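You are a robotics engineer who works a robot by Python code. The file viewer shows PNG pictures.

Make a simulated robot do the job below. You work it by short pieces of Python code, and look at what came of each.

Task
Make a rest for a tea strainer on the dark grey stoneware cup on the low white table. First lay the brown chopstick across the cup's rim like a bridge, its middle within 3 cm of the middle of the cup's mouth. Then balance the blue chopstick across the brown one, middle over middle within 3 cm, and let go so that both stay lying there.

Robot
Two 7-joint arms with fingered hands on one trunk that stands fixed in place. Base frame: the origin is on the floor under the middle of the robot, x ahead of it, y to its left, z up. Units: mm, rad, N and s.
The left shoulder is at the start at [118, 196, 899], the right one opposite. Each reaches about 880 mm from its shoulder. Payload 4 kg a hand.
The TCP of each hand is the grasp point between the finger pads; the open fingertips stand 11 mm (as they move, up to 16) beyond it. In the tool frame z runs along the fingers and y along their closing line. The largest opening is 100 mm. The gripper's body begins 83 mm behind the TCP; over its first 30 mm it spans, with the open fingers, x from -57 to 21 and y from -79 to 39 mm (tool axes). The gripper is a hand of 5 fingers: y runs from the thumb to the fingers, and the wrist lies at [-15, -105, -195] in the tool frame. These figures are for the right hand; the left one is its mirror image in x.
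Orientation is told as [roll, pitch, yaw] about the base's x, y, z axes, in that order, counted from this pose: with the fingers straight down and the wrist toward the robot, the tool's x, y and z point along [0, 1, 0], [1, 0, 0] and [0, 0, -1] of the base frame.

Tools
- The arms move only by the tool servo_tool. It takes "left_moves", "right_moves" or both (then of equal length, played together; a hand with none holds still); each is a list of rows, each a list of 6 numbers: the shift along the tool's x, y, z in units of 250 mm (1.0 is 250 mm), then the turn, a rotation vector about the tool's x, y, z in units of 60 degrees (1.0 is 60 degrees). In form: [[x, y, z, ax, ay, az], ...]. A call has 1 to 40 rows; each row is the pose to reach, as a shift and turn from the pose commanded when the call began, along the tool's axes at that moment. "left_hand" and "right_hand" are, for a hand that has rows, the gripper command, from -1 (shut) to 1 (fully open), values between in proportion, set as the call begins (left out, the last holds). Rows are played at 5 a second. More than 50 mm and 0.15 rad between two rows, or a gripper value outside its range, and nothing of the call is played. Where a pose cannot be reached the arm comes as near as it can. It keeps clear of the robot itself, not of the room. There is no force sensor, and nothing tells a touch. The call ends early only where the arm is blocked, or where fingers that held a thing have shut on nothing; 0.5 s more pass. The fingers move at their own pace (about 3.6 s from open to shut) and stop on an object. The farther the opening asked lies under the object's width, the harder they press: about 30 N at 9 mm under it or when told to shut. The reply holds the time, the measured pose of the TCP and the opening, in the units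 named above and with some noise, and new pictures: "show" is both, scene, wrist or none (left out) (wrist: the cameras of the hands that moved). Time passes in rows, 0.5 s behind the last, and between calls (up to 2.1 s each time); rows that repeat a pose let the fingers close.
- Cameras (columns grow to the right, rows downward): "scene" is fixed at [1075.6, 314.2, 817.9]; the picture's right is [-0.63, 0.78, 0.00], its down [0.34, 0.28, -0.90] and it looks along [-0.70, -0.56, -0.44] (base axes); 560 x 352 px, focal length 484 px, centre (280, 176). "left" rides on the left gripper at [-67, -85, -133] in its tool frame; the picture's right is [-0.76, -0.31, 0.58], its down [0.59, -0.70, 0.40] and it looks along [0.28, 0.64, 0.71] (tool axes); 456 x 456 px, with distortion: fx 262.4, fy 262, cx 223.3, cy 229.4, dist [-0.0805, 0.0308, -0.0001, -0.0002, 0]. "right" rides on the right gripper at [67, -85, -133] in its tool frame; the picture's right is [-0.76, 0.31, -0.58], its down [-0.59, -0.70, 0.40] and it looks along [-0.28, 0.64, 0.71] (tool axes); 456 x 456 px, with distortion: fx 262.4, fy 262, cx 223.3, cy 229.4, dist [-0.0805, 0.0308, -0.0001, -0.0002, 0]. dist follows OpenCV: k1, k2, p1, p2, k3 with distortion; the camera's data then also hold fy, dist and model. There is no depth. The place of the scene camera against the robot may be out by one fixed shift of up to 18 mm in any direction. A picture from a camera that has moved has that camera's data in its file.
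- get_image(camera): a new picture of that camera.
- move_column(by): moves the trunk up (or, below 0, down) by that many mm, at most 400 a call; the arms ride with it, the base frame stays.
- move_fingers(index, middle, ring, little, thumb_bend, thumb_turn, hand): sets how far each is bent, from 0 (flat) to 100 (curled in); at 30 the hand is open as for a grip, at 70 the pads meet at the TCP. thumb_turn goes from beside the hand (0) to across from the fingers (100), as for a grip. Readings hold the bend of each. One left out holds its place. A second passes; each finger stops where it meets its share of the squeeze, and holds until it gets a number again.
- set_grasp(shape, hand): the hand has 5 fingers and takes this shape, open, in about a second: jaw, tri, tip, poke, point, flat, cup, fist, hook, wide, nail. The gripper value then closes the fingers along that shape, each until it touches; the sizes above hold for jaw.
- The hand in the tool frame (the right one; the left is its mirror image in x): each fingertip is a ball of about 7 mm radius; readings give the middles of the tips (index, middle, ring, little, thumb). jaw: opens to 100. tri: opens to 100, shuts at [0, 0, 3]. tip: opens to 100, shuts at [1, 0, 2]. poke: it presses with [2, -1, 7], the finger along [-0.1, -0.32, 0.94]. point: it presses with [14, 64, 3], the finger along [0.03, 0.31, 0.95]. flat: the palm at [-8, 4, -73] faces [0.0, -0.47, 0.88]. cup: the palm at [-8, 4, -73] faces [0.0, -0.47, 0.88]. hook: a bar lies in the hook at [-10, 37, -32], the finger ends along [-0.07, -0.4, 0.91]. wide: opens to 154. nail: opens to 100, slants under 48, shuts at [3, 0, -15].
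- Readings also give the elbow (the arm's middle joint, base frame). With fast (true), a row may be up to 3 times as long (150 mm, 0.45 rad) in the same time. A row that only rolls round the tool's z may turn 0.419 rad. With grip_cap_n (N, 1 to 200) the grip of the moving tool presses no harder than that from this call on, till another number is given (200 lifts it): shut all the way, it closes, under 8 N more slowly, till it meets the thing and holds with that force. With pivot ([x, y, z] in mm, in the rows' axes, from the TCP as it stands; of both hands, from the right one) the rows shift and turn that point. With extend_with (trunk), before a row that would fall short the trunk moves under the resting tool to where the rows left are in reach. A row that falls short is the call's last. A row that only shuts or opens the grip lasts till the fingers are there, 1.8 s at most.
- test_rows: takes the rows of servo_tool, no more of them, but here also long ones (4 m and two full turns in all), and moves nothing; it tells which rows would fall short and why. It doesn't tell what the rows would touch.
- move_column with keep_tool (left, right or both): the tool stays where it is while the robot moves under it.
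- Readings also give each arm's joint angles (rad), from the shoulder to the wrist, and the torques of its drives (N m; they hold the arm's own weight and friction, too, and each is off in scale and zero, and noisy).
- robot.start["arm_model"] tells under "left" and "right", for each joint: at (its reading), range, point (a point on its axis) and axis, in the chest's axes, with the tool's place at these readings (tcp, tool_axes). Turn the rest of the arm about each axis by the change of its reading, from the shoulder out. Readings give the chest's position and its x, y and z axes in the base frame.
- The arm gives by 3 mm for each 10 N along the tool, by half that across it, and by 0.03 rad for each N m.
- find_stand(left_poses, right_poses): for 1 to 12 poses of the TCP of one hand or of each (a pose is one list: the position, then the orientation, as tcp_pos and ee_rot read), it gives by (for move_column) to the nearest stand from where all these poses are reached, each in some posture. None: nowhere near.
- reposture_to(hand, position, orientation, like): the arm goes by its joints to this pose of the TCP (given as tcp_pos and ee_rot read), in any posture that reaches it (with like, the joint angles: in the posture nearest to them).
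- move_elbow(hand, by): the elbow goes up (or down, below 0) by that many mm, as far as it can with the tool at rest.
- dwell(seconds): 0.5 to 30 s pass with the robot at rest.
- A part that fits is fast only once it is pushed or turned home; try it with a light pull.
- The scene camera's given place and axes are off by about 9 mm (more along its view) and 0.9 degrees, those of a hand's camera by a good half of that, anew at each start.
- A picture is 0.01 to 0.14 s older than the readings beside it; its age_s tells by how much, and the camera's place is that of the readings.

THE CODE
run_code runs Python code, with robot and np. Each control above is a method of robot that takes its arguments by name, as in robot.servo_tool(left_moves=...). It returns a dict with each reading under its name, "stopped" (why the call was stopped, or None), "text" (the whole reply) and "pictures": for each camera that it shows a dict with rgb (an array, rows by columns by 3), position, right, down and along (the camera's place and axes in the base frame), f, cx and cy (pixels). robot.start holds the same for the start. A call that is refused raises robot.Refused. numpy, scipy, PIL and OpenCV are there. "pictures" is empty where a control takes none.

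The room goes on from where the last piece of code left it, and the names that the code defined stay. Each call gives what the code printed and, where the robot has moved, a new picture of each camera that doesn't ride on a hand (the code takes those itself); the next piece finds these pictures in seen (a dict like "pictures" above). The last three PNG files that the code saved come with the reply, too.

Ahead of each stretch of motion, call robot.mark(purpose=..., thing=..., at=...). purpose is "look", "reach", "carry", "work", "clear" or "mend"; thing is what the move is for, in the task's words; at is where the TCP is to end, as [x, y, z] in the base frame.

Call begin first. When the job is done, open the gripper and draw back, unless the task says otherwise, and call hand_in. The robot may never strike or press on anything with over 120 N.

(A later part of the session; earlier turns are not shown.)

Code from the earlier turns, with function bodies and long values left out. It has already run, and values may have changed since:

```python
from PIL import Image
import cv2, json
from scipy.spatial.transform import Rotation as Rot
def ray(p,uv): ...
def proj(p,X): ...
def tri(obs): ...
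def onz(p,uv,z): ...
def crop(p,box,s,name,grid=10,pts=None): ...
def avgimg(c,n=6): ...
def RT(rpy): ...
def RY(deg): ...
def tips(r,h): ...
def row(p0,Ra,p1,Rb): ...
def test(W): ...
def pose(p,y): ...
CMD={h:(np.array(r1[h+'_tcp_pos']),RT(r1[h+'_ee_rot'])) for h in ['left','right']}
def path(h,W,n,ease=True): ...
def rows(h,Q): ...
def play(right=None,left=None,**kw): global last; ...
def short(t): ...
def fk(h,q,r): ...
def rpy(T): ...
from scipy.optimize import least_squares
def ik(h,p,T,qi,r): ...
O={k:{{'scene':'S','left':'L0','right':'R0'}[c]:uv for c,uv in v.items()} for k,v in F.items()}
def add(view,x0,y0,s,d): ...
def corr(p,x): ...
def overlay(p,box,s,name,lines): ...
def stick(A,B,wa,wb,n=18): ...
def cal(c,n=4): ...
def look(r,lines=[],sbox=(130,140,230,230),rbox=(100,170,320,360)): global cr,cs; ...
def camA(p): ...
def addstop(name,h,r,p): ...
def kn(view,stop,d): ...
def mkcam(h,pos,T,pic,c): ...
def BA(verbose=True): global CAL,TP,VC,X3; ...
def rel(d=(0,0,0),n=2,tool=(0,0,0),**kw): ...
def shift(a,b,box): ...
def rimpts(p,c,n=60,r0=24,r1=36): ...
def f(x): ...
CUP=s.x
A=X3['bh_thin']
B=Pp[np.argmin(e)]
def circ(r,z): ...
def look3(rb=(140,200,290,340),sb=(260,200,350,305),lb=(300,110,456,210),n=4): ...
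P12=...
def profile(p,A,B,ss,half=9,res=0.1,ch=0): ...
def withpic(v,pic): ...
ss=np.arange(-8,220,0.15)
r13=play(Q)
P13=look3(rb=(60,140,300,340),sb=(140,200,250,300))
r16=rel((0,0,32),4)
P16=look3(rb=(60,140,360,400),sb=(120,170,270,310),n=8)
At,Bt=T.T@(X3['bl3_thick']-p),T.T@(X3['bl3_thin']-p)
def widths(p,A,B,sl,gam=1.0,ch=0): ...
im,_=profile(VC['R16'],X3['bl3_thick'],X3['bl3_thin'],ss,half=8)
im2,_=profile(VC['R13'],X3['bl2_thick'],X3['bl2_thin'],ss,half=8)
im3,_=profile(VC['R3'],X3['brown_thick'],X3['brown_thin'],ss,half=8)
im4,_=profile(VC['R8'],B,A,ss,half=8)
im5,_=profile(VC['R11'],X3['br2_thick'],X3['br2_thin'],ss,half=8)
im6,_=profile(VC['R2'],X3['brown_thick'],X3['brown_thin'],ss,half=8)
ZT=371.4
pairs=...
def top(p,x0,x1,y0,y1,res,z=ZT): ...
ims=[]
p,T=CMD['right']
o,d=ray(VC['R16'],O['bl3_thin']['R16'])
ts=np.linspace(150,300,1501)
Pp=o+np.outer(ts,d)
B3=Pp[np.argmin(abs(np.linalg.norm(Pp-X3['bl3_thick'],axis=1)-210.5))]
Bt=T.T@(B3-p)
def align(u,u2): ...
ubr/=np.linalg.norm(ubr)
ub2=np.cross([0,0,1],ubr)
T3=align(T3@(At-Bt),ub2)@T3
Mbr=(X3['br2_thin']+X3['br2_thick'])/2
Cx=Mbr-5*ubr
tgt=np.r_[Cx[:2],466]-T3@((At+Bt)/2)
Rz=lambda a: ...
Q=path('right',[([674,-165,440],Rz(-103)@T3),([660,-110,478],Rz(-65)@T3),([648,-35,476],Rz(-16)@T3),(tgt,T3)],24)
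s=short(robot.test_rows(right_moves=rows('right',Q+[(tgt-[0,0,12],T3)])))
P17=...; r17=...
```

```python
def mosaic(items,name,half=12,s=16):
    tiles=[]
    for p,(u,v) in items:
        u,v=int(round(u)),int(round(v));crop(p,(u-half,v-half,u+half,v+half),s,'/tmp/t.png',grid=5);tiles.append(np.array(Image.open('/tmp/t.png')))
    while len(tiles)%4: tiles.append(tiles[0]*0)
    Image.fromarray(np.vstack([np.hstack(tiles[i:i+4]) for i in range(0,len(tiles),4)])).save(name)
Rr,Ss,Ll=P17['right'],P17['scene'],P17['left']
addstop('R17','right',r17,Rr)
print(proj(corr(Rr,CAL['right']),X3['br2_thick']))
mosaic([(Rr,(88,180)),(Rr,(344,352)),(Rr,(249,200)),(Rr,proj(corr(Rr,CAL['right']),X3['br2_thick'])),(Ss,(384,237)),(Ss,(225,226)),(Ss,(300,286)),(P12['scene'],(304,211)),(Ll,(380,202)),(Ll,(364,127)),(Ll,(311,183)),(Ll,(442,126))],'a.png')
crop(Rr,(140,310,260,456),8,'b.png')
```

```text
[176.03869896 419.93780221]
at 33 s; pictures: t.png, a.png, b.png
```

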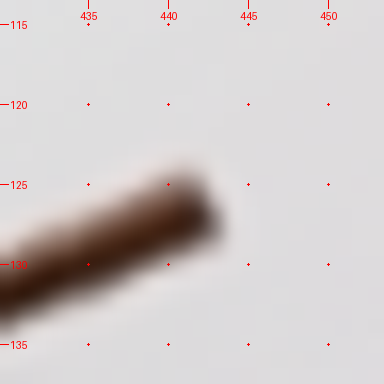

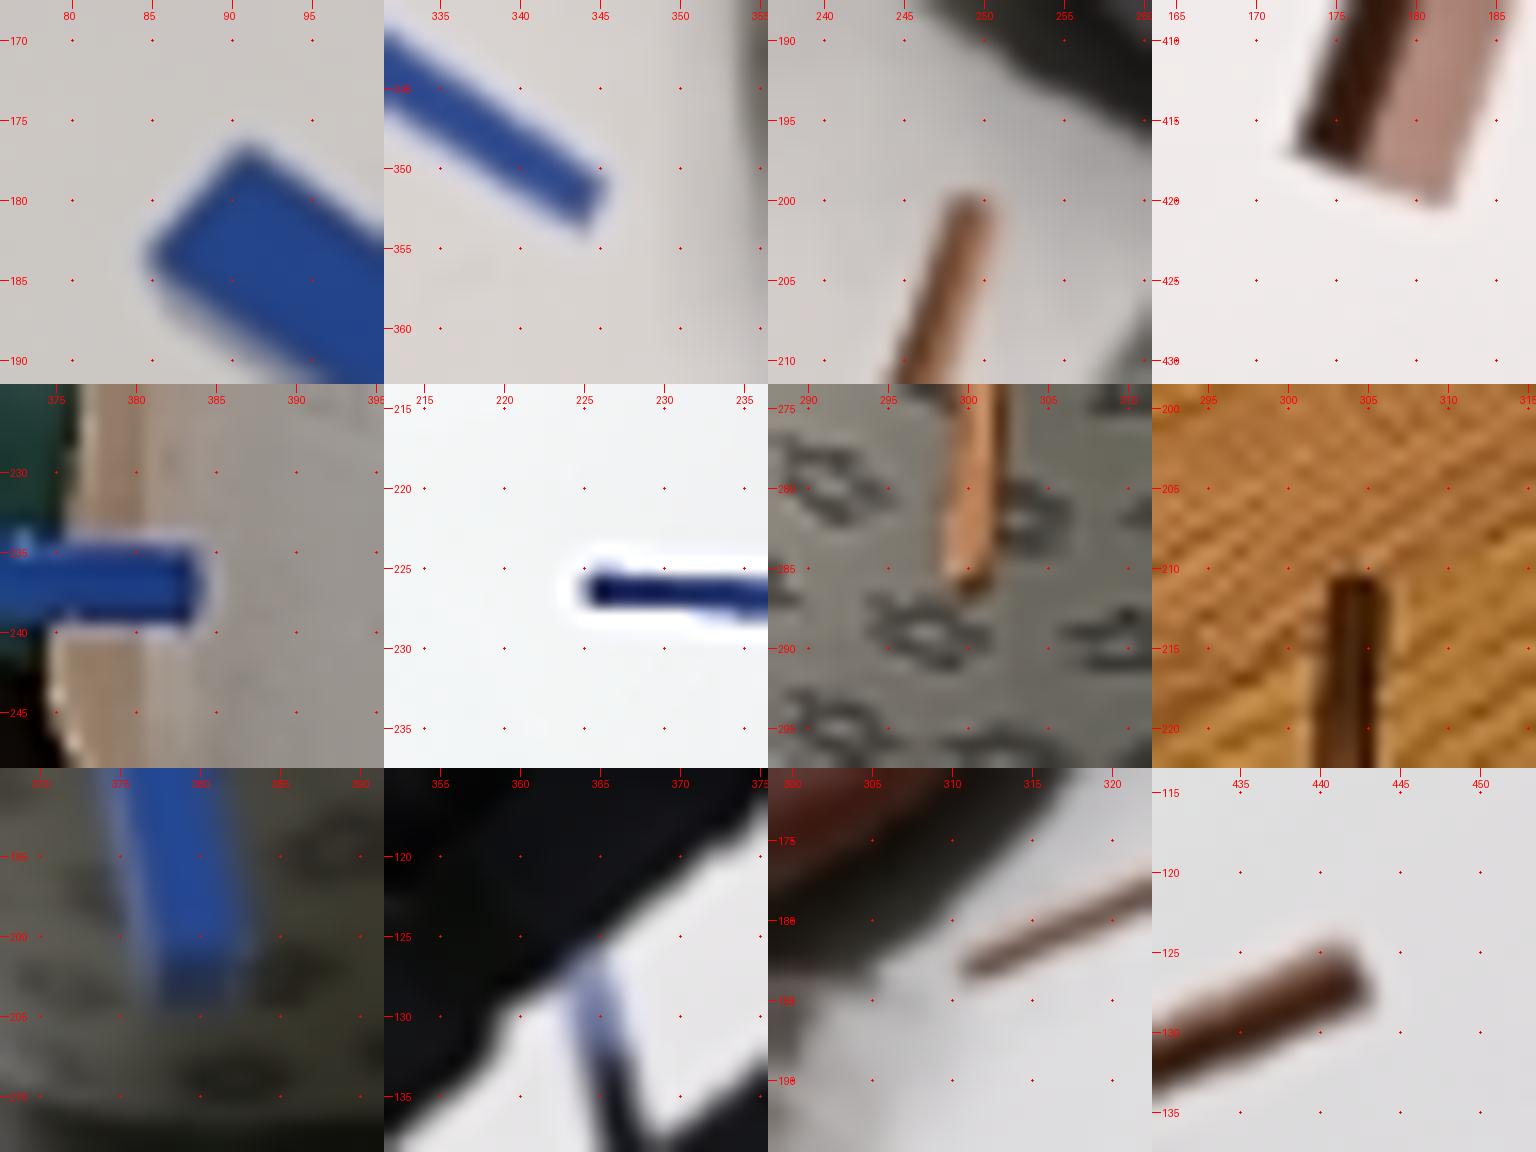

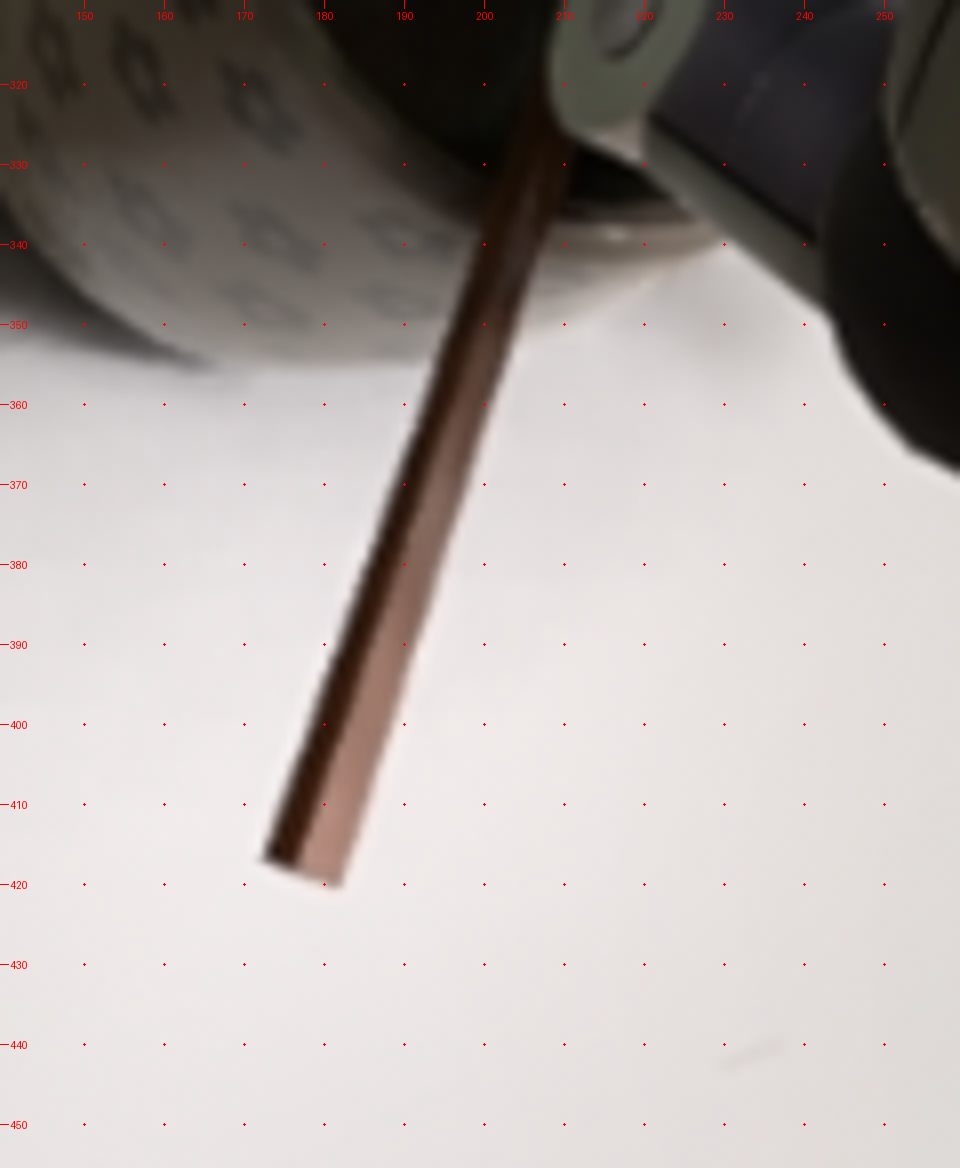

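```python
O['br2_thin']['R17']=(249.3,199.6);O['br2_thick']['R17']=(177.1,418.8)
O['br2_thin']['L2']=(310.6,183.4);O['br2_thick']['L2']=(442.6,126.2);O['br2_thin']['S']=(299.9,286.1)
O['bl4_thick']={'R17':(87.8,180.3),'S':(383.9,237.2),'L2':(379.9,202.8)}
O['bl4_thin']={'R17':(344.8,352.3),'S':(225.0,226.2),'L2':(364.0,126.6)}
for k in ['bl3_thin','bl2_thin']: O.pop(k,None)
BA(False)
def crossing(a,b):
    A_,B_=X3['br2_thick'],X3['br2_thin'];u=(b-a)/np.linalg.norm(b-a);v=(B_-A_)/np.linalg.norm(B_-A_)
    s,t=np.linalg.solve(np.c_[u[:2],-v[:2]],(A_-a)[:2])
    print('blue L',np.linalg.norm(b-a).round(1),'s',s.round(1),'tilt',np.degrees(np.arcsin(u[2])).round(2),'brown L',np.linalg.norm(B_-A_).round(1),'t',t.round(1),'dz',((a+s*u)[2]-(A_+t*v)[2]).round(2),'angle',np.degrees(np.arccos(u@v)).round(1))
crossing(X3['bl4_thick'],X3['bl4_thin'])
p,T=TP['R17'];At,Bt=T.T@(X3['bl4_thick']-p),T.T@(X3['bl4_thin']-p);print(At,Bt)
RP={v:rimpts(VC[v],CUP[:3]) for v in ['S','L0','L1','L2','R8','R11']}
def f(x):
    out=[]
    n=np.array([-x[4],-x[5],1])
    for v in RP:
        for uv in RP[v]:
            o,d=ray(VC[v],uv);X=o+d*((x[:3]-o)@n)/(d@n);out.append(np.linalg.norm(X-x[:3])-x[3])
    return out
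s=least_squares(f,np.r_[CUP,0,0],loss='cauchy',f_scale=0.3);print(s.x.round(4))
```

```text
scene [-10.2746   0.7649  -1.9417  -0.0083   0.0076  -0.0066]
left [-3.1366  0.5817  1.6894 -0.0095  0.0065 -0.0024]
right [ 0.1263 -1.3423 -3.8229  0.0015 -0.0014  0.0042]
blue_thin [ 629.7 -200.5  373. ] [0.6 0.6 0.8] {'S': 0.3, 'L0': 0.3, 'R0': 0.1, 'R1': 0.5, 'L1': 0.0, 'L2': 0.5}
blue_thick [ 836.  -159.9  375. ] [0.9 0.8 1. ] {'S': 0.5, 'L0': 0.3, 'R0': 0.5, 'R1': 0.4, 'L1': 0.2}
brown_thin [ 641.2 -300.8  374.3] [0.6 0.6 0.9] {'S': 0.3, 'L0': 0.1, 'R0': 0.5, 'R1': 0.3, 'L1': 0.1, 'R2': 0.1, 'R3': 0.1}
brown_thick [ 503.4 -401.6  375.9] [1.  1.  1.3] {'S': 0.4, 'R0': 0.7, 'R1': 0.5}
cup [639.    0.2 444.4] [0.6 0.6 0.7] {'S': 0.0, 'L0': 0.1, 'L1': 0.3, 'L2': 0.2}
bl2_thick [ 779.7 -153.2  374.6] [0.6 0.8 1.1] {'R12': 0.1, 'S': 0.1, 'L2': 0.3, 'R13': 0.1}
br2_thin [717.2  49.7 448.3] [0.7 0.6 0.8] {'R11': 0.0, 'S': 0.5, 'L2': 0.3, 'R17': 0.6}
br2_thick [576.3 -46.9 449. ] [0.5 0.7 0.8] {'S': 0.2, 'L2': 0.1, 'R17': 0.1}
bl3_thick [ 778.4 -149.3  394.4] [0.6 0.9 1. ] {'R16': 0.1, 'S': 0.1, 'L2': 0.1}
bl4_thick [587.1  87.4 465.7] [0.6 0.6 0.8] {'R17': 0.1, 'S': 0.4, 'L2': 0.3}
bl4_thin [697.1 -92.2 464. ] [0.8 0.7 1. ] {'R17': 1.0, 'S': 0.4, 'L2': 16.9}
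{'R16': [678.7, -172.7, 392.5], 'R13': [679.2, -172.5, 364.5], 'R17': [640.0, 0.2, 457.2]}
blue L 210.7 s 104.8 tilt -0.47 brown L 170.9 t 79.5 dz 16.15 angle 92.9
[102.36840858   1.84562644  -1.27311807] [-107.8697203    -1.17941612  -14.56735602]
[640.005    0.9413 445.218   31.0713  -0.0104   0.0013]
at 33 s; pictures: none, as the robot has not moved
```

```python
O['bl4_thin'].pop('L2');BA(False);crossing(X3['bl4_thick'],X3['bl4_thin'])
p,T=TP['R17'];CMD['right']=(p.copy(),T.copy())
a,b=X3['bl4_thick'],X3['bl4_thin'];M=(a+b)/2
dR=align(a-b,(a-b)*[1,1,0])
M2=M-ub2*((M-Mbr*0-(X3['br2_thin']+X3['br2_thick'])/2)@ub2)-[0,0,8.8]
print(M,M2)
r18=play(path('right',[(M2+dR@(p-M),dR@T)],5))
P18=look3(rb=(160,220,290,350),sb=(210,190,400,310),n=8)
def track(pa,pb,uv,w=9):
    g=lambda p:cv2.cvtColor(p['rgb'],cv2.COLOR_RGB2GRAY)
    q,_,_=cv2.calcOpticalFlowPyrLK(g(pa),g(pb),np.array([[uv]],np.float32),None,winSize=(w,w),maxLevel=2);return q.ravel()
Rr,Ss,Ll=P18['right'],P18['scene'],P18['left'];cr=corr(Rr,CAL['right'])
a2,b2=M2+dR@(a-M),M2+dR@(b-M)
mosaic([(Rr,(88,180)),(Rr,(344,352)),(Rr,proj(cr,X3['br2_thin'])),(Rr,proj(cr,X3['br2_thick'])),(Ss,proj(VC['S'],a2)),(Ss,proj(VC['S'],b2)),(Ss,(300,286)),(Ll,proj(VC['L2'],a2))],'d.png')
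import os;os.remove('/tmp/t.png')
```

```text
scene [-10.2453   0.8154  -2.0148  -0.0083   0.0076  -0.0068]
left [-3.2123  0.5906  1.856  -0.0097  0.007  -0.0023]
right [ 0.0722 -1.4194 -3.8234  0.0012 -0.0012  0.0034]
blue_thin [ 629.7 -200.6  372.8] [0.6 0.6 0.8] {'S': 0.3, 'L0': 0.3, 'R0': 0.1, 'R1': 0.5, 'L1': 0.0, 'L2': 0.5}
blue_thick [ 836.  -159.9  374.8] [0.9 0.8 1. ] {'S': 0.4, 'L0': 0.3, 'R0': 0.5, 'R1': 0.3, 'L1': 0.2}
brown_thin [ 641.2 -300.8  374.2] [0.6 0.6 0.9] {'S': 0.3, 'L0': 0.1, 'R0': 0.5, 'R1': 0.3, 'L1': 0.2, 'R2': 0.1, 'R3': 0.1}
brown_thick [ 503.4 -401.7  375.9] [1.  1.  1.3] {'S': 0.5, 'R0': 0.8, 'R1': 0.5}
cup [639.    0.2 444.3] [0.6 0.6 0.7] {'S': 0.0, 'L0': 0.1, 'L1': 0.2, 'L2': 0.2}
bl2_thick [ 779.7 -153.2  374.4] [0.6 0.8 1.1] {'R12': 0.1, 'S': 0.2, 'L2': 0.2, 'R13': 0.1}
br2_thin [717.2  49.9 448.4] [0.7 0.6 0.8] {'R11': 0.0, 'S': 0.5, 'L2': 0.1, 'R17': 0.4}
br2_thick [576.4 -47.  449. ] [0.5 0.6 0.8] {'S': 0.2, 'L2': 0.1, 'R17': 0.0}
bl3_thick [ 778.3 -149.4  394.2] [0.6 0.9 1.1] {'R16': 0.1, 'S': 0.1, 'L2': 0.1}
bl4_thick [587.1  87.6 465.8] [0.6 0.6 0.7] {'R17': 0.2, 'S': 0.3, 'L2': 0.4}
bl4_thin [697.5 -92.2 464.9] [1.  0.8 1.1] {'R17': 0.3, 'S': 0.9}
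{'R16': [678.7, -172.7, 392.5], 'R13': [679.1, -172.5, 364.4], 'R17': [640.0, 0.3, 457.5]}
blue L 211.0 s 105.0 tilt -0.24 brown L 171.0 t 79.7 dz 16.66 angle 93.0
[642.27116393  -2.33577131 465.37922279] [641.97185093  -1.89931011 456.57922279]
stopped None cmd [639.7   0.7 448.7]
t: 34.4
right_tcp_pos: [642.0, 0.6, 448.9]
right_ee_rot: [0.066, 0.008, 0.565]
right_finger_gap: 0.1
right_shape: nail
right_bend: [79.0, 100.0, 100.0, 100.0, 48.0, 100.0]
right_fingertips: [[5.1, 5.3, -17.3], [-8.4, -15.1, -46.1], [-23.4, -19.0, -53.1], [-32.2, -16.4, -61.2], [3.3, -7.9, -14.7]]
right_joint angles: [1.025, 0.283, -0.651, 1.824, 0.511, -1.412, 0.236]
right_joint torques: [14.62, -0.23, 4.47, 5.81, -0.09, 0.68, -0.05]
right_elbow: [348.5, -274.0, 519.5]
right joints allow a turn about the tool's z of: [1.745, -3.142]
trunk travel left (down, up): [-2.0, 745.0]
chest position: [141.4, 0.6, 804.3]
chest axes: [[0.8824, 0.0, -0.4704], [0.0, 1.0, -0.0001], [0.4704, 0.0, 0.8824]]
at 34 s; pictures: scene, b.png, c.png, d.png
```

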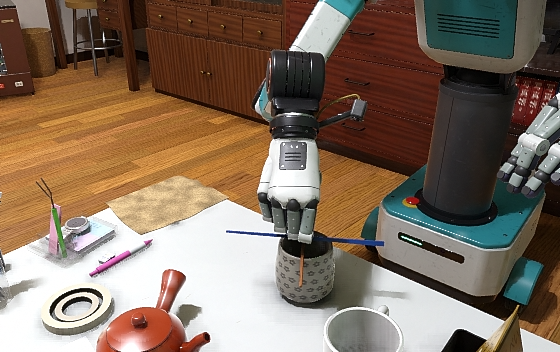

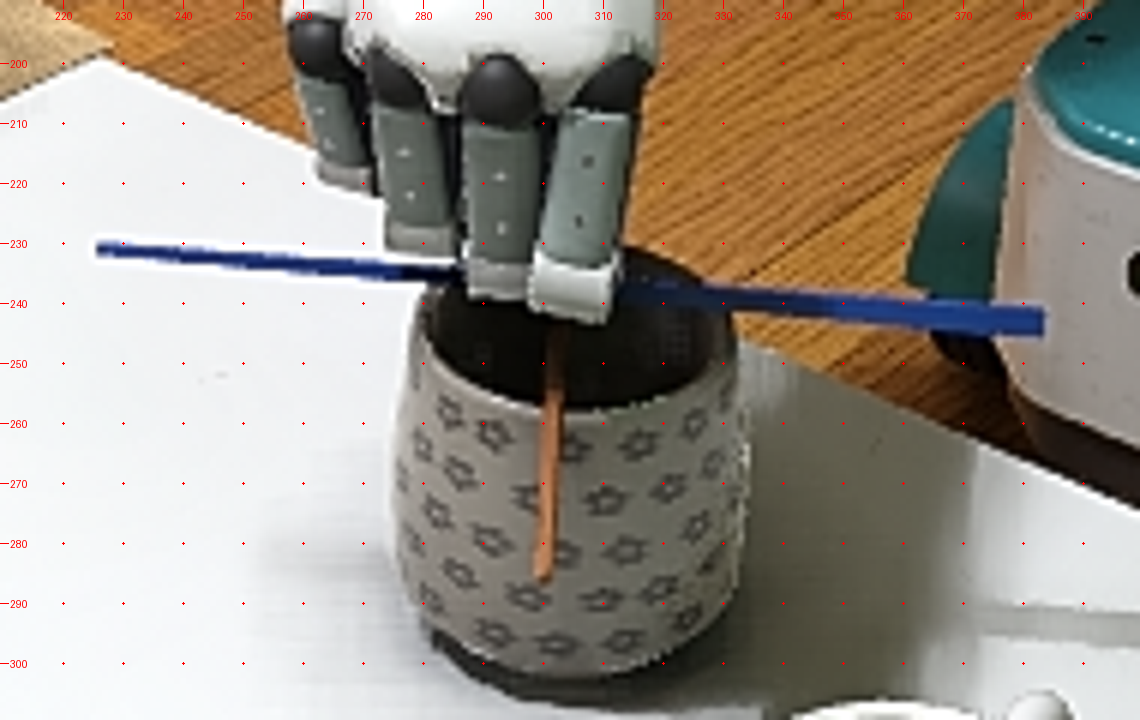

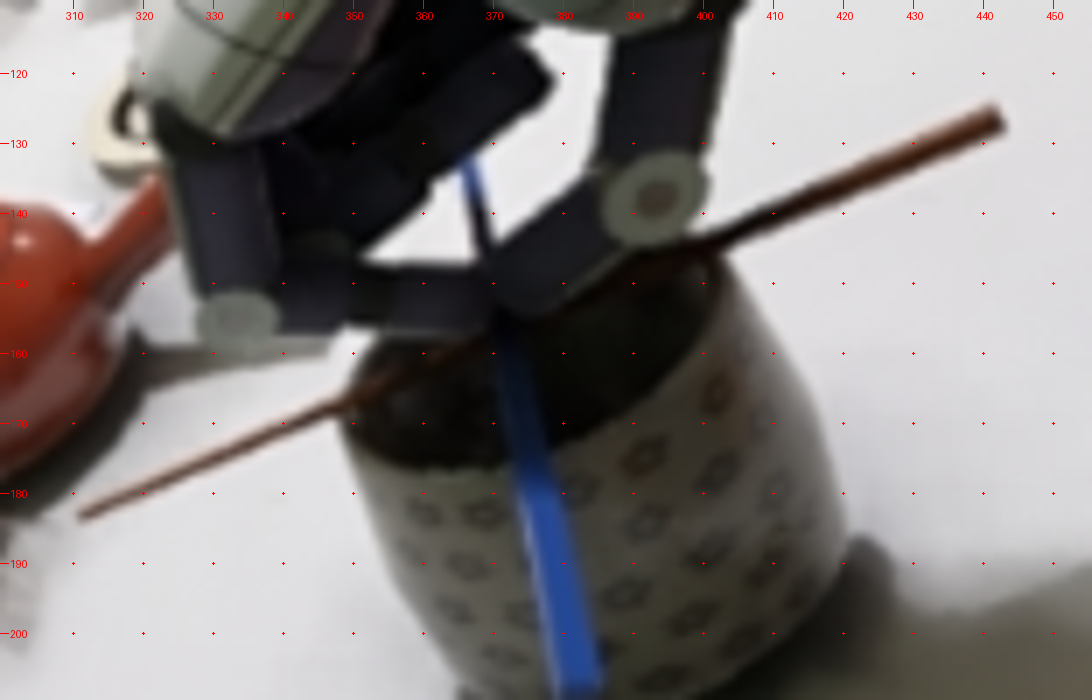

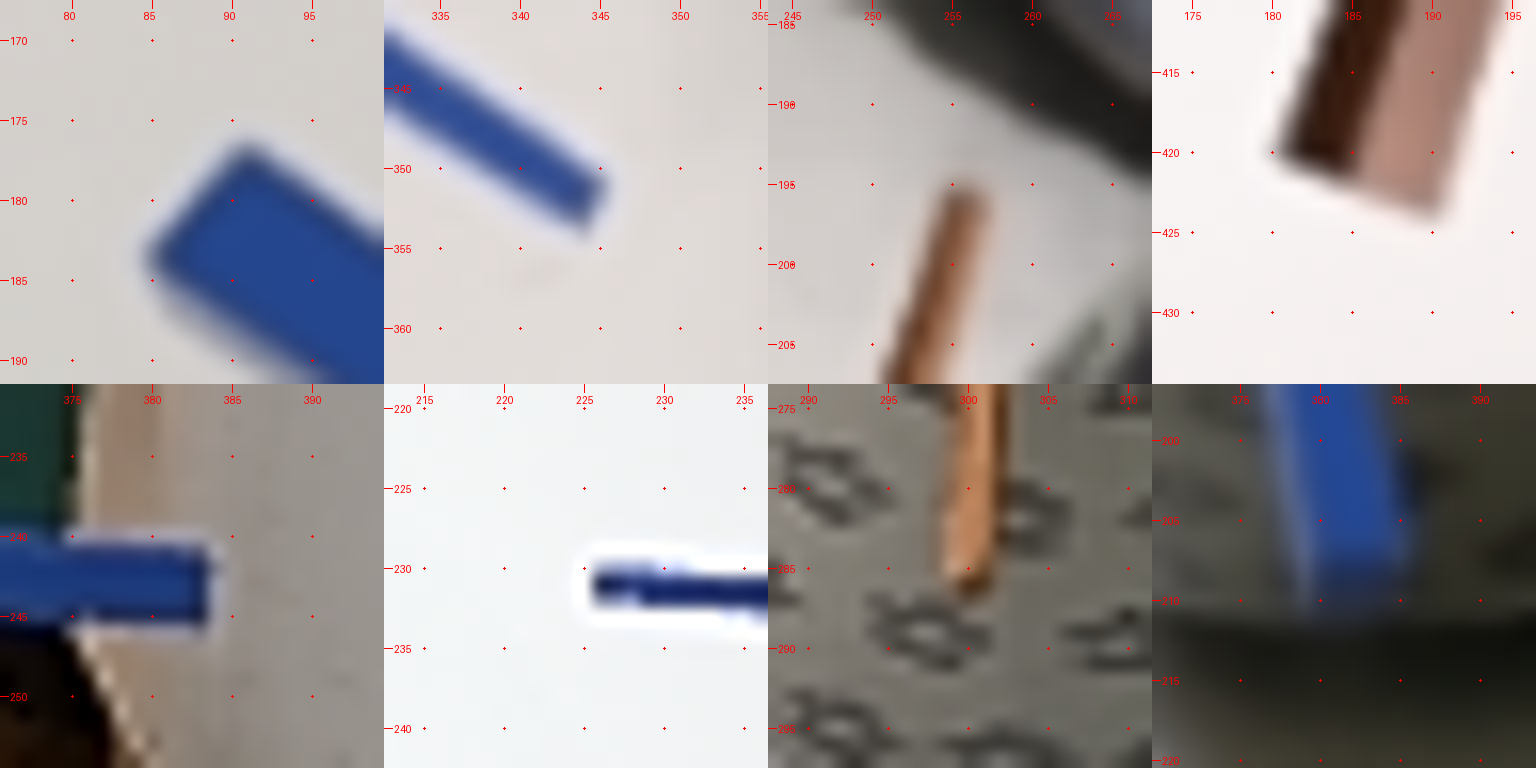

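```python
addstop('R18','right',r18,Rr)
O['br2_thin']['R18']=(256.0,195.0);O['br2_thick']['R18']=(185.5,422.4)
O['bl5_thick']={'R18':(87.8,180.3),'S':(383.6,243.2),'L2':(382.2,209.3)}
O['bl5_thin']={'R18':(344.8,352.3),'S':(225.5,230.9)}
BA(False);crossing(X3['bl5_thick'],X3['bl5_thin'])
im,fc=profile(VC['R18'],X3['br2_thick'],X3['br2_thin'],np.arange(-5,180,0.15),half=8,res=0.05);print(fc)
Image.fromarray((255*(im.transpose(1,0,2)[::-1]/255)**0.6).clip(0,255).astype(np.uint8)).save('a.png')
g=dict(Rr);g['rgb']=(255*(Rr['rgb']/255)**0.45).astype(np.uint8);crop(g,(180,230,280,350),9,'b.png')
g=dict(Ll);g['rgb']=(255*(Ll['rgb']/255)**0.45).astype(np.uint8);crop(g,(335,125,415,185),14,'c.png')
```

```text
scene [-10.2028   0.5231  -2.0823  -0.0086   0.0075  -0.0066]
left [-3.2267  0.6408  1.9552 -0.0093  0.0069 -0.0023]
right [-0.0184 -1.4009 -3.9175  0.0014 -0.001   0.0038]
blue_thin [ 629.8 -200.5  372.9] [0.6 0.6 0.8] {'S': 0.3, 'L0': 0.3, 'R0': 0.1, 'R1': 0.6, 'L1': 0.0, 'L2': 0.5}
blue_thick [ 836.1 -159.9  375. ] [0.9 0.8 1. ] {'S': 0.4, 'L0': 0.3, 'R0': 0.5, 'R1': 0.3, 'L1': 0.2}
brown_thin [ 641.3 -300.8  374.3] [0.6 0.6 0.9] {'S': 0.3, 'L0': 0.1, 'R0': 0.5, 'R1': 0.3, 'L1': 0.1, 'R2': 0.1, 'R3': 0.1}
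brown_thick [ 503.4 -401.6  375.9] [1.  1.  1.3] {'S': 0.4, 'R0': 0.8, 'R1': 0.5}
cup [639.1   0.3 444.5] [0.6 0.6 0.7] {'S': 0.0, 'L0': 0.1, 'L1': 0.2, 'L2': 0.2}
bl2_thick [ 779.8 -153.1  374.6] [0.6 0.7 1.1] {'R12': 0.2, 'S': 0.2, 'L2': 0.2, 'R13': 0.1}
br2_thin [717.2  50.1 448.7] [0.7 0.5 0.7] {'R11': 0.0, 'S': 0.7, 'L2': 0.2, 'R17': 0.3, 'R18': 0.2}
br2_thick [576.6 -46.9 449.1] [0.5 0.6 0.8] {'S': 0.2, 'L2': 0.1, 'R17': 0.1, 'R18': 0.1}
bl3_thick [ 778.4 -149.3  394.4] [0.6 0.9 1. ] {'R16': 0.1, 'S': 0.1, 'L2': 0.1}
bl4_thick [587.3  87.7 466. ] [0.6 0.6 0.7] {'R17': 0.2, 'S': 0.3, 'L2': 0.4}
bl4_thin [697.6 -92.1 465.1] [1.  0.8 1.1] {'R17': 0.3, 'S': 0.9}
bl5_thick [587.1  88.5 456.4] [0.5 0.5 0.7] {'R18': 0.1, 'S': 0.1, 'L2': 0.2}
bl5_thin [697.3 -91.2 456.9] [0.7 0.7 0.8] {'R18': 0.1, 'S': 0.2}
{'R13': [679.1, -172.5, 364.5], 'R17': [640.3, 0.3, 457.6], 'R18': [640.1, 1.2, 448.6]}
blue L 210.9 s 105.7 tilt 0.13 brown L 170.9 t 79.9 dz 7.76 angle 93.1
1.332268459035682
at 34 s; pictures: a.png, b.png, c.png
```

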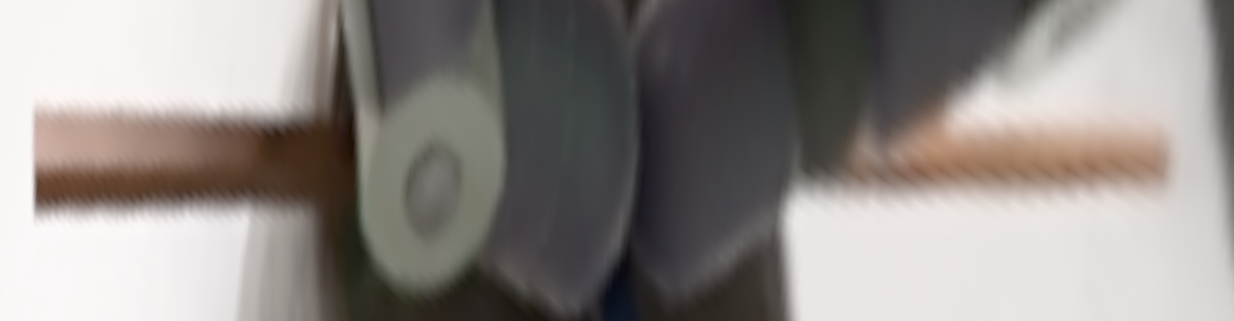

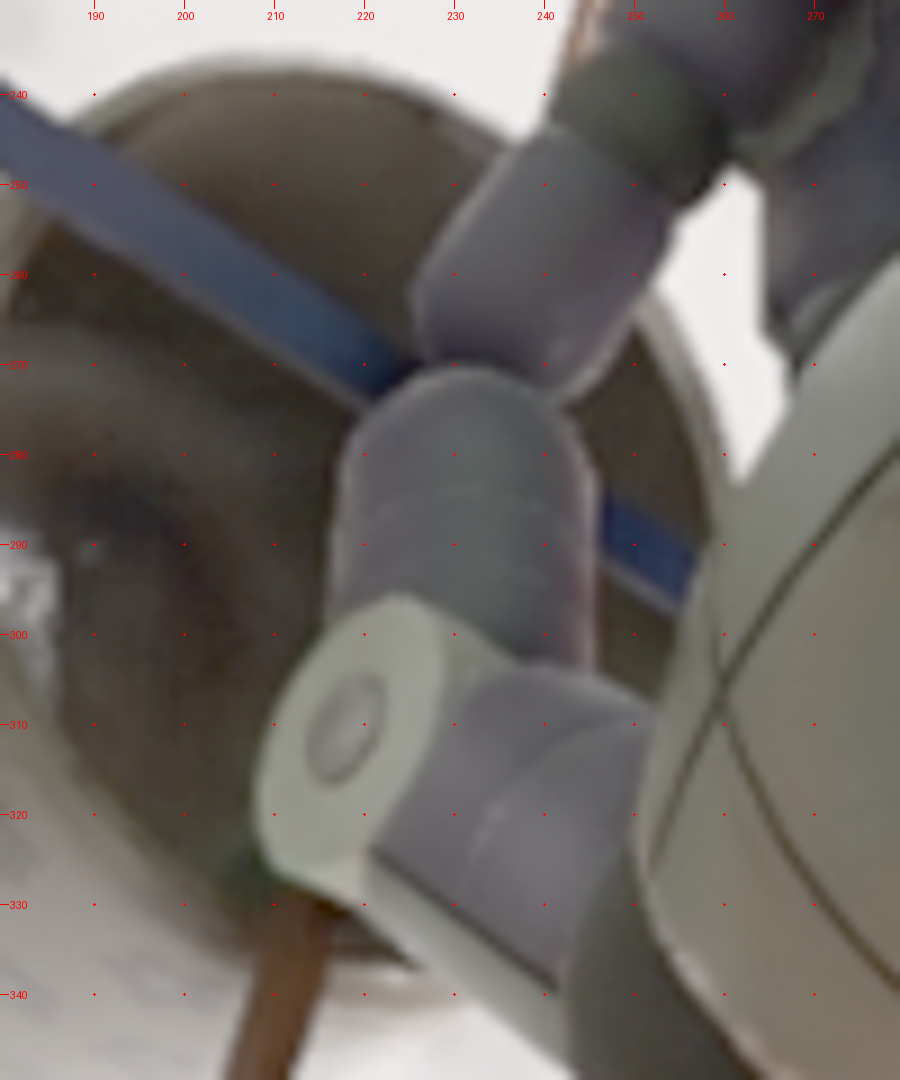

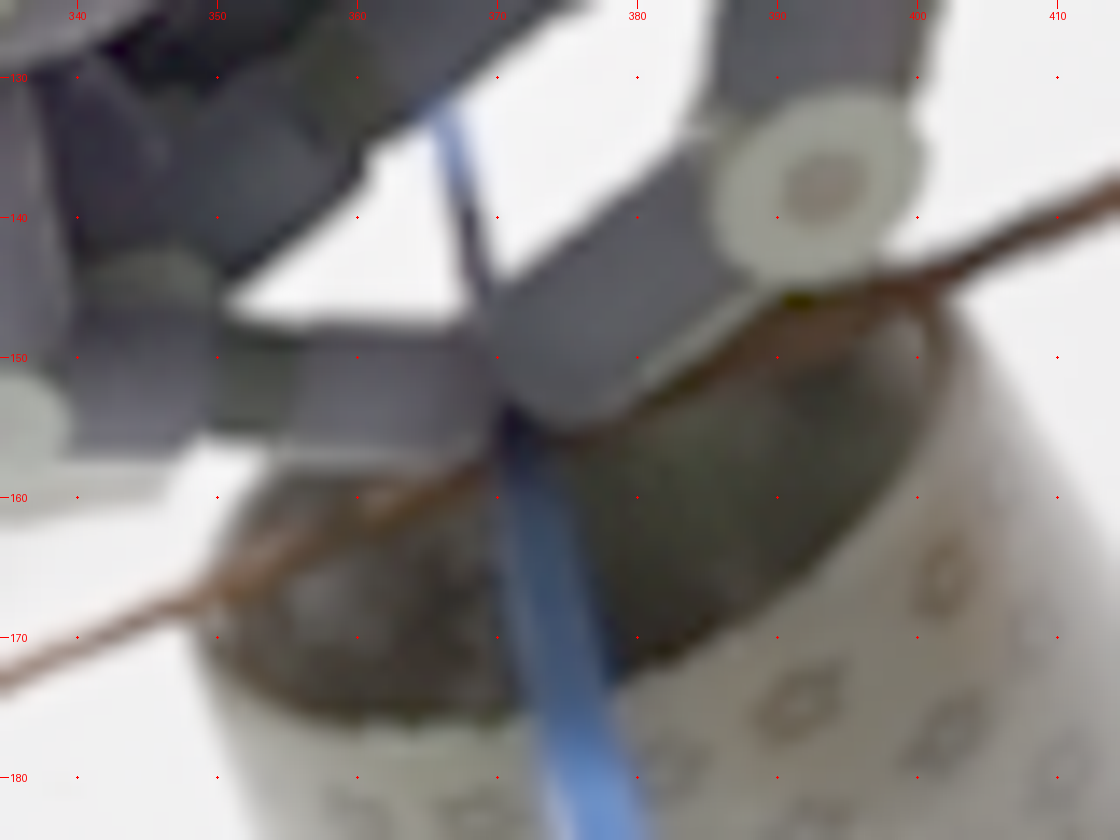

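```python
r19=rel(-0.5*ub2+[0,0,-1.5],2)
P19=look3(rb=(60,150,360,440),sb=(210,190,400,310),n=4)
for uv in [(88,180),(344,352),(256,196),(185.5,421)]: print(uv,(track(P18['right'],P19['right'],uv,15)-uv).round(2))
for uv in [(383,243),(226,231)]: print(uv,(track(P18['scene'],P19['scene'],uv)-uv).round(2))
```

```text
stopped None cmd [640.    0.3 447.2]
t: 34.8
right_tcp_pos: [640.6, 0.1, 449.3]
right_ee_rot: [0.066, 0.008, 0.565]
right_finger_gap: 0.1
right_shape: nail
right_bend: [79.0, 100.0, 100.0, 100.0, 48.0, 100.0]
right_fingertips: [[5.1, 5.3, -17.3], [-8.4, -15.1, -46.1], [-23.4, -19.0, -53.1], [-32.2, -16.4, -61.2], [3.3, -7.9, -14.7]]
right_joint angles: [1.025, 0.283, -0.651, 1.82, 0.513, -1.41, 0.234]
right_joint torques: [15.19, -0.2, 4.57, 5.6, -0.05, 0.75, -0.08]
right_elbow: [350.8, -274.3, 526.8]
right joints allow a turn about the tool's z of: [1.745, -3.142]
trunk travel left (down, up): [-2.0, 745.0]
chest position: [141.5, 0.6, 804.3]
chest axes: [[0.8824, 0.0, -0.4705], [0.0, 1.0, 0.0], [0.4705, 0.0, 0.8824]]
(88, 180) [-0.09 -0.07]
(344, 352) [0.13 0.08]
(256, 196) [-0.58 -0.82]
(185.5, 421) [-1.36  0.39]
(383, 243) [-0.64  0.67]
(226, 231) [-0.36  0.46]
at 35 s; pictures: scene, a.png, b.png, c.png
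```

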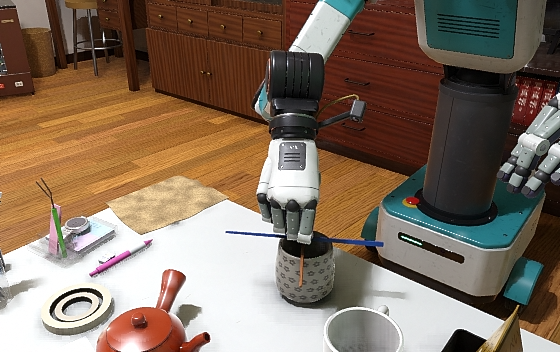

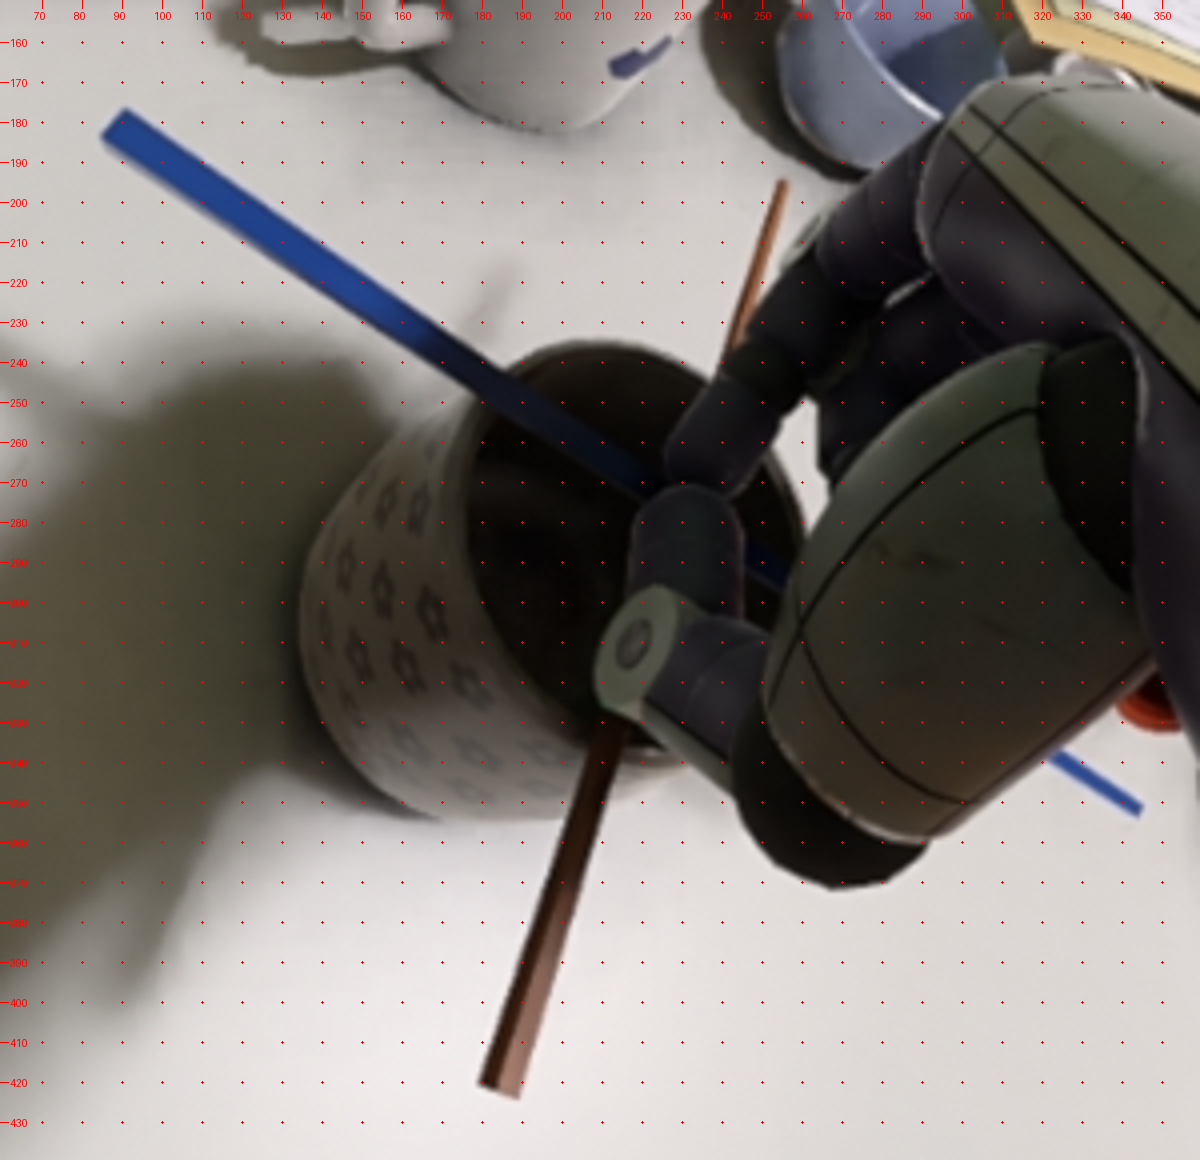

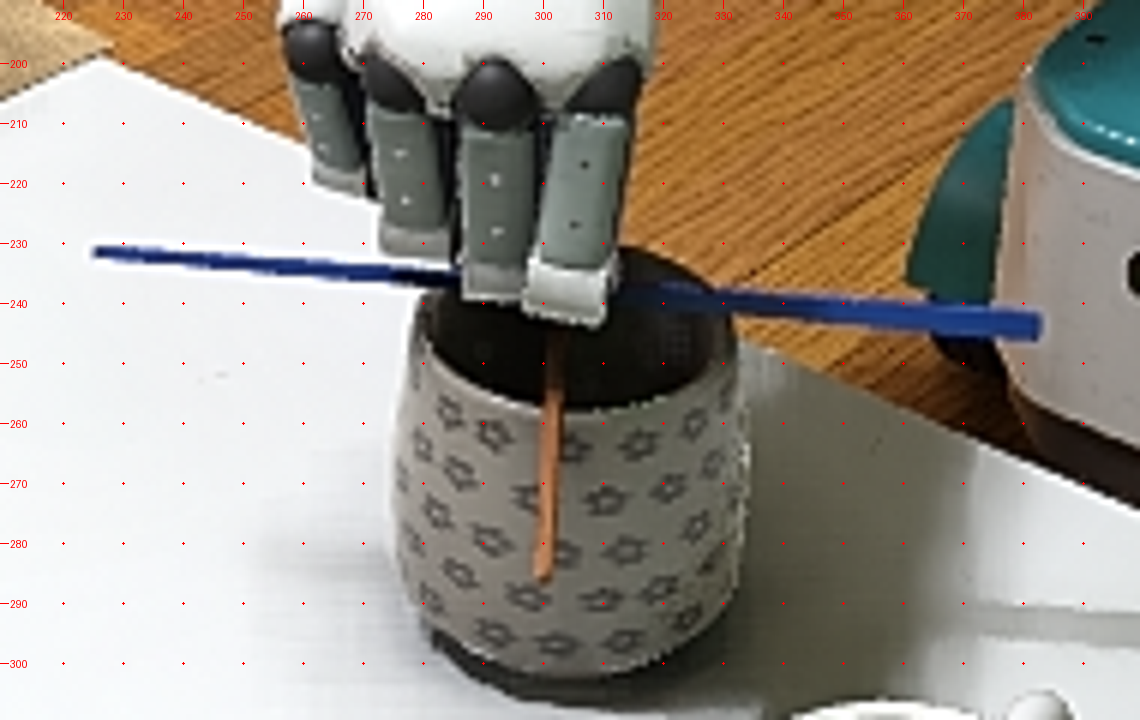

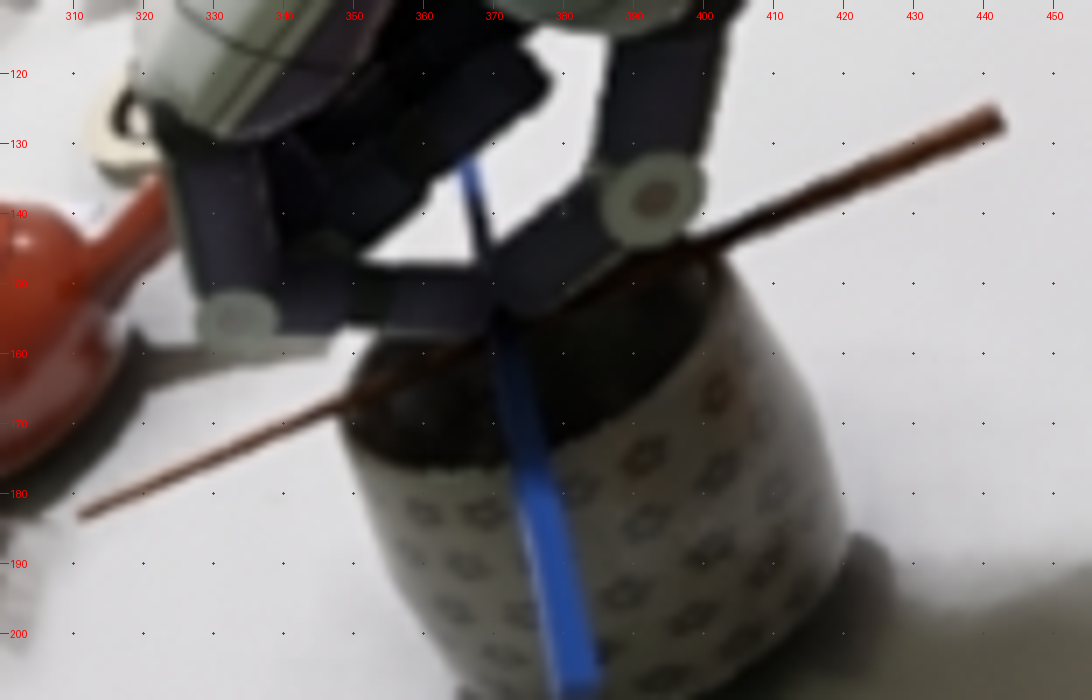

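```python
P19={c:avgimg(c) for c in ['scene','left','right']}
addstop('R19','right',r19,P19['right'])
d=lambda c,uv,w=11:np.array(track(P18[c],P19[c],uv,w))
O['br2_thin']['R19']=tuple(d('right',O['br2_thin']['R18']));O['br2_thick']['R19']=tuple(d('right',O['br2_thick']['R18'],15))
O['bl6_thick']={'R19':tuple(d('right',(87.8,180.3),15)),'S':tuple(d('scene',(383.6,243.2),7)),'L2':tuple(d('left',(382.2,207),7)+[0,2.3])}
O['bl6_thin']={'R19':tuple(d('right',(344.8,352.3))),'S':tuple(d('scene',(225.5,230.9)))}
print(O['bl6_thick'],O['bl6_thin'],O['br2_thin']['R19'],O['br2_thick']['R19'])
import io,contextlib
with contextlib.redirect_stdout(io.StringIO()): BA(False)
crossing(X3['bl5_thick'],X3['bl5_thin']);crossing(X3['bl6_thick'],X3['bl6_thin']);print(TP['R19'][0]-TP['R18'][0])
```

```text
{'R19': (np.float32(87.766716), np.float32(180.28044)), 'S': (np.float32(382.99274), np.float32(243.8674)), 'L2': (np.float64(381.8381042480469), np.float64(209.2241180419922))} {'R19': (np.float32(344.84744), np.float32(352.3351)), 'S': (np.float32(225.12543), np.float32(231.3853))} (np.float32(255.52533), np.float32(194.03062)) (np.float32(184.18842), np.float32(422.71057))
blue L 210.9 s 105.6 tilt 0.11 brown L 170.8 t 79.9 dz 7.73 angle 93.1
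blue L 210.6 s 104.7 tilt 0.17 brown L 170.8 t 80.2 dz 7.06 angle 93.2
[ 0.80797291 -0.61550277 -0.75260853]
at 35 s; pictures: none, as the robot has not moved
```

```python
robot.mark(purpose="clear",thing="blue chopstick",at=[560,-130,560])
r20=rel(n=1,right_hand=-0.66)
P20=look3(rb=(60,150,360,440),sb=(210,190,400,310),lb=(300,110,456,230),n=4)
```

```text
stopped None cmd [640.    0.3 447.2]
t: 36.3
right_tcp_pos: [640.6, 0.5, 446.1]
right_ee_rot: [0.066, 0.008, 0.565]
right_finger_gap: 17.2
right_shape: nail
right_bend: [73.0, 92.0, 94.0, 96.0, 48.0, 100.0]
right_fingertips: [[2.9, 15.7, -14.6], [-7.7, -12.2, -34.3], [-24.0, -17.1, -40.9], [-33.3, -15.8, -49.3], [2.0, -16.8, -14.8]]
right_joint angles: [1.021, 0.284, -0.649, 1.822, 0.513, -1.408, 0.234]
right_joint torques: [14.83, -0.8, 4.38, 5.72, -0.11, 0.69, -0.07]
right_elbow: [347.6, -274.8, 519.6]
right joints allow a turn about the tool's z of: [1.745, -3.142]
trunk travel left (down, up): [-2.0, 745.0]
chest position: [141.4, 0.7, 804.3]
chest axes: [[0.8824, 0.0, -0.4705], [0.0, 1.0, -0.0001], [0.4705, 0.0, 0.8824]]
at 37 s; pictures: scene, a.png, b.png, c.png
```

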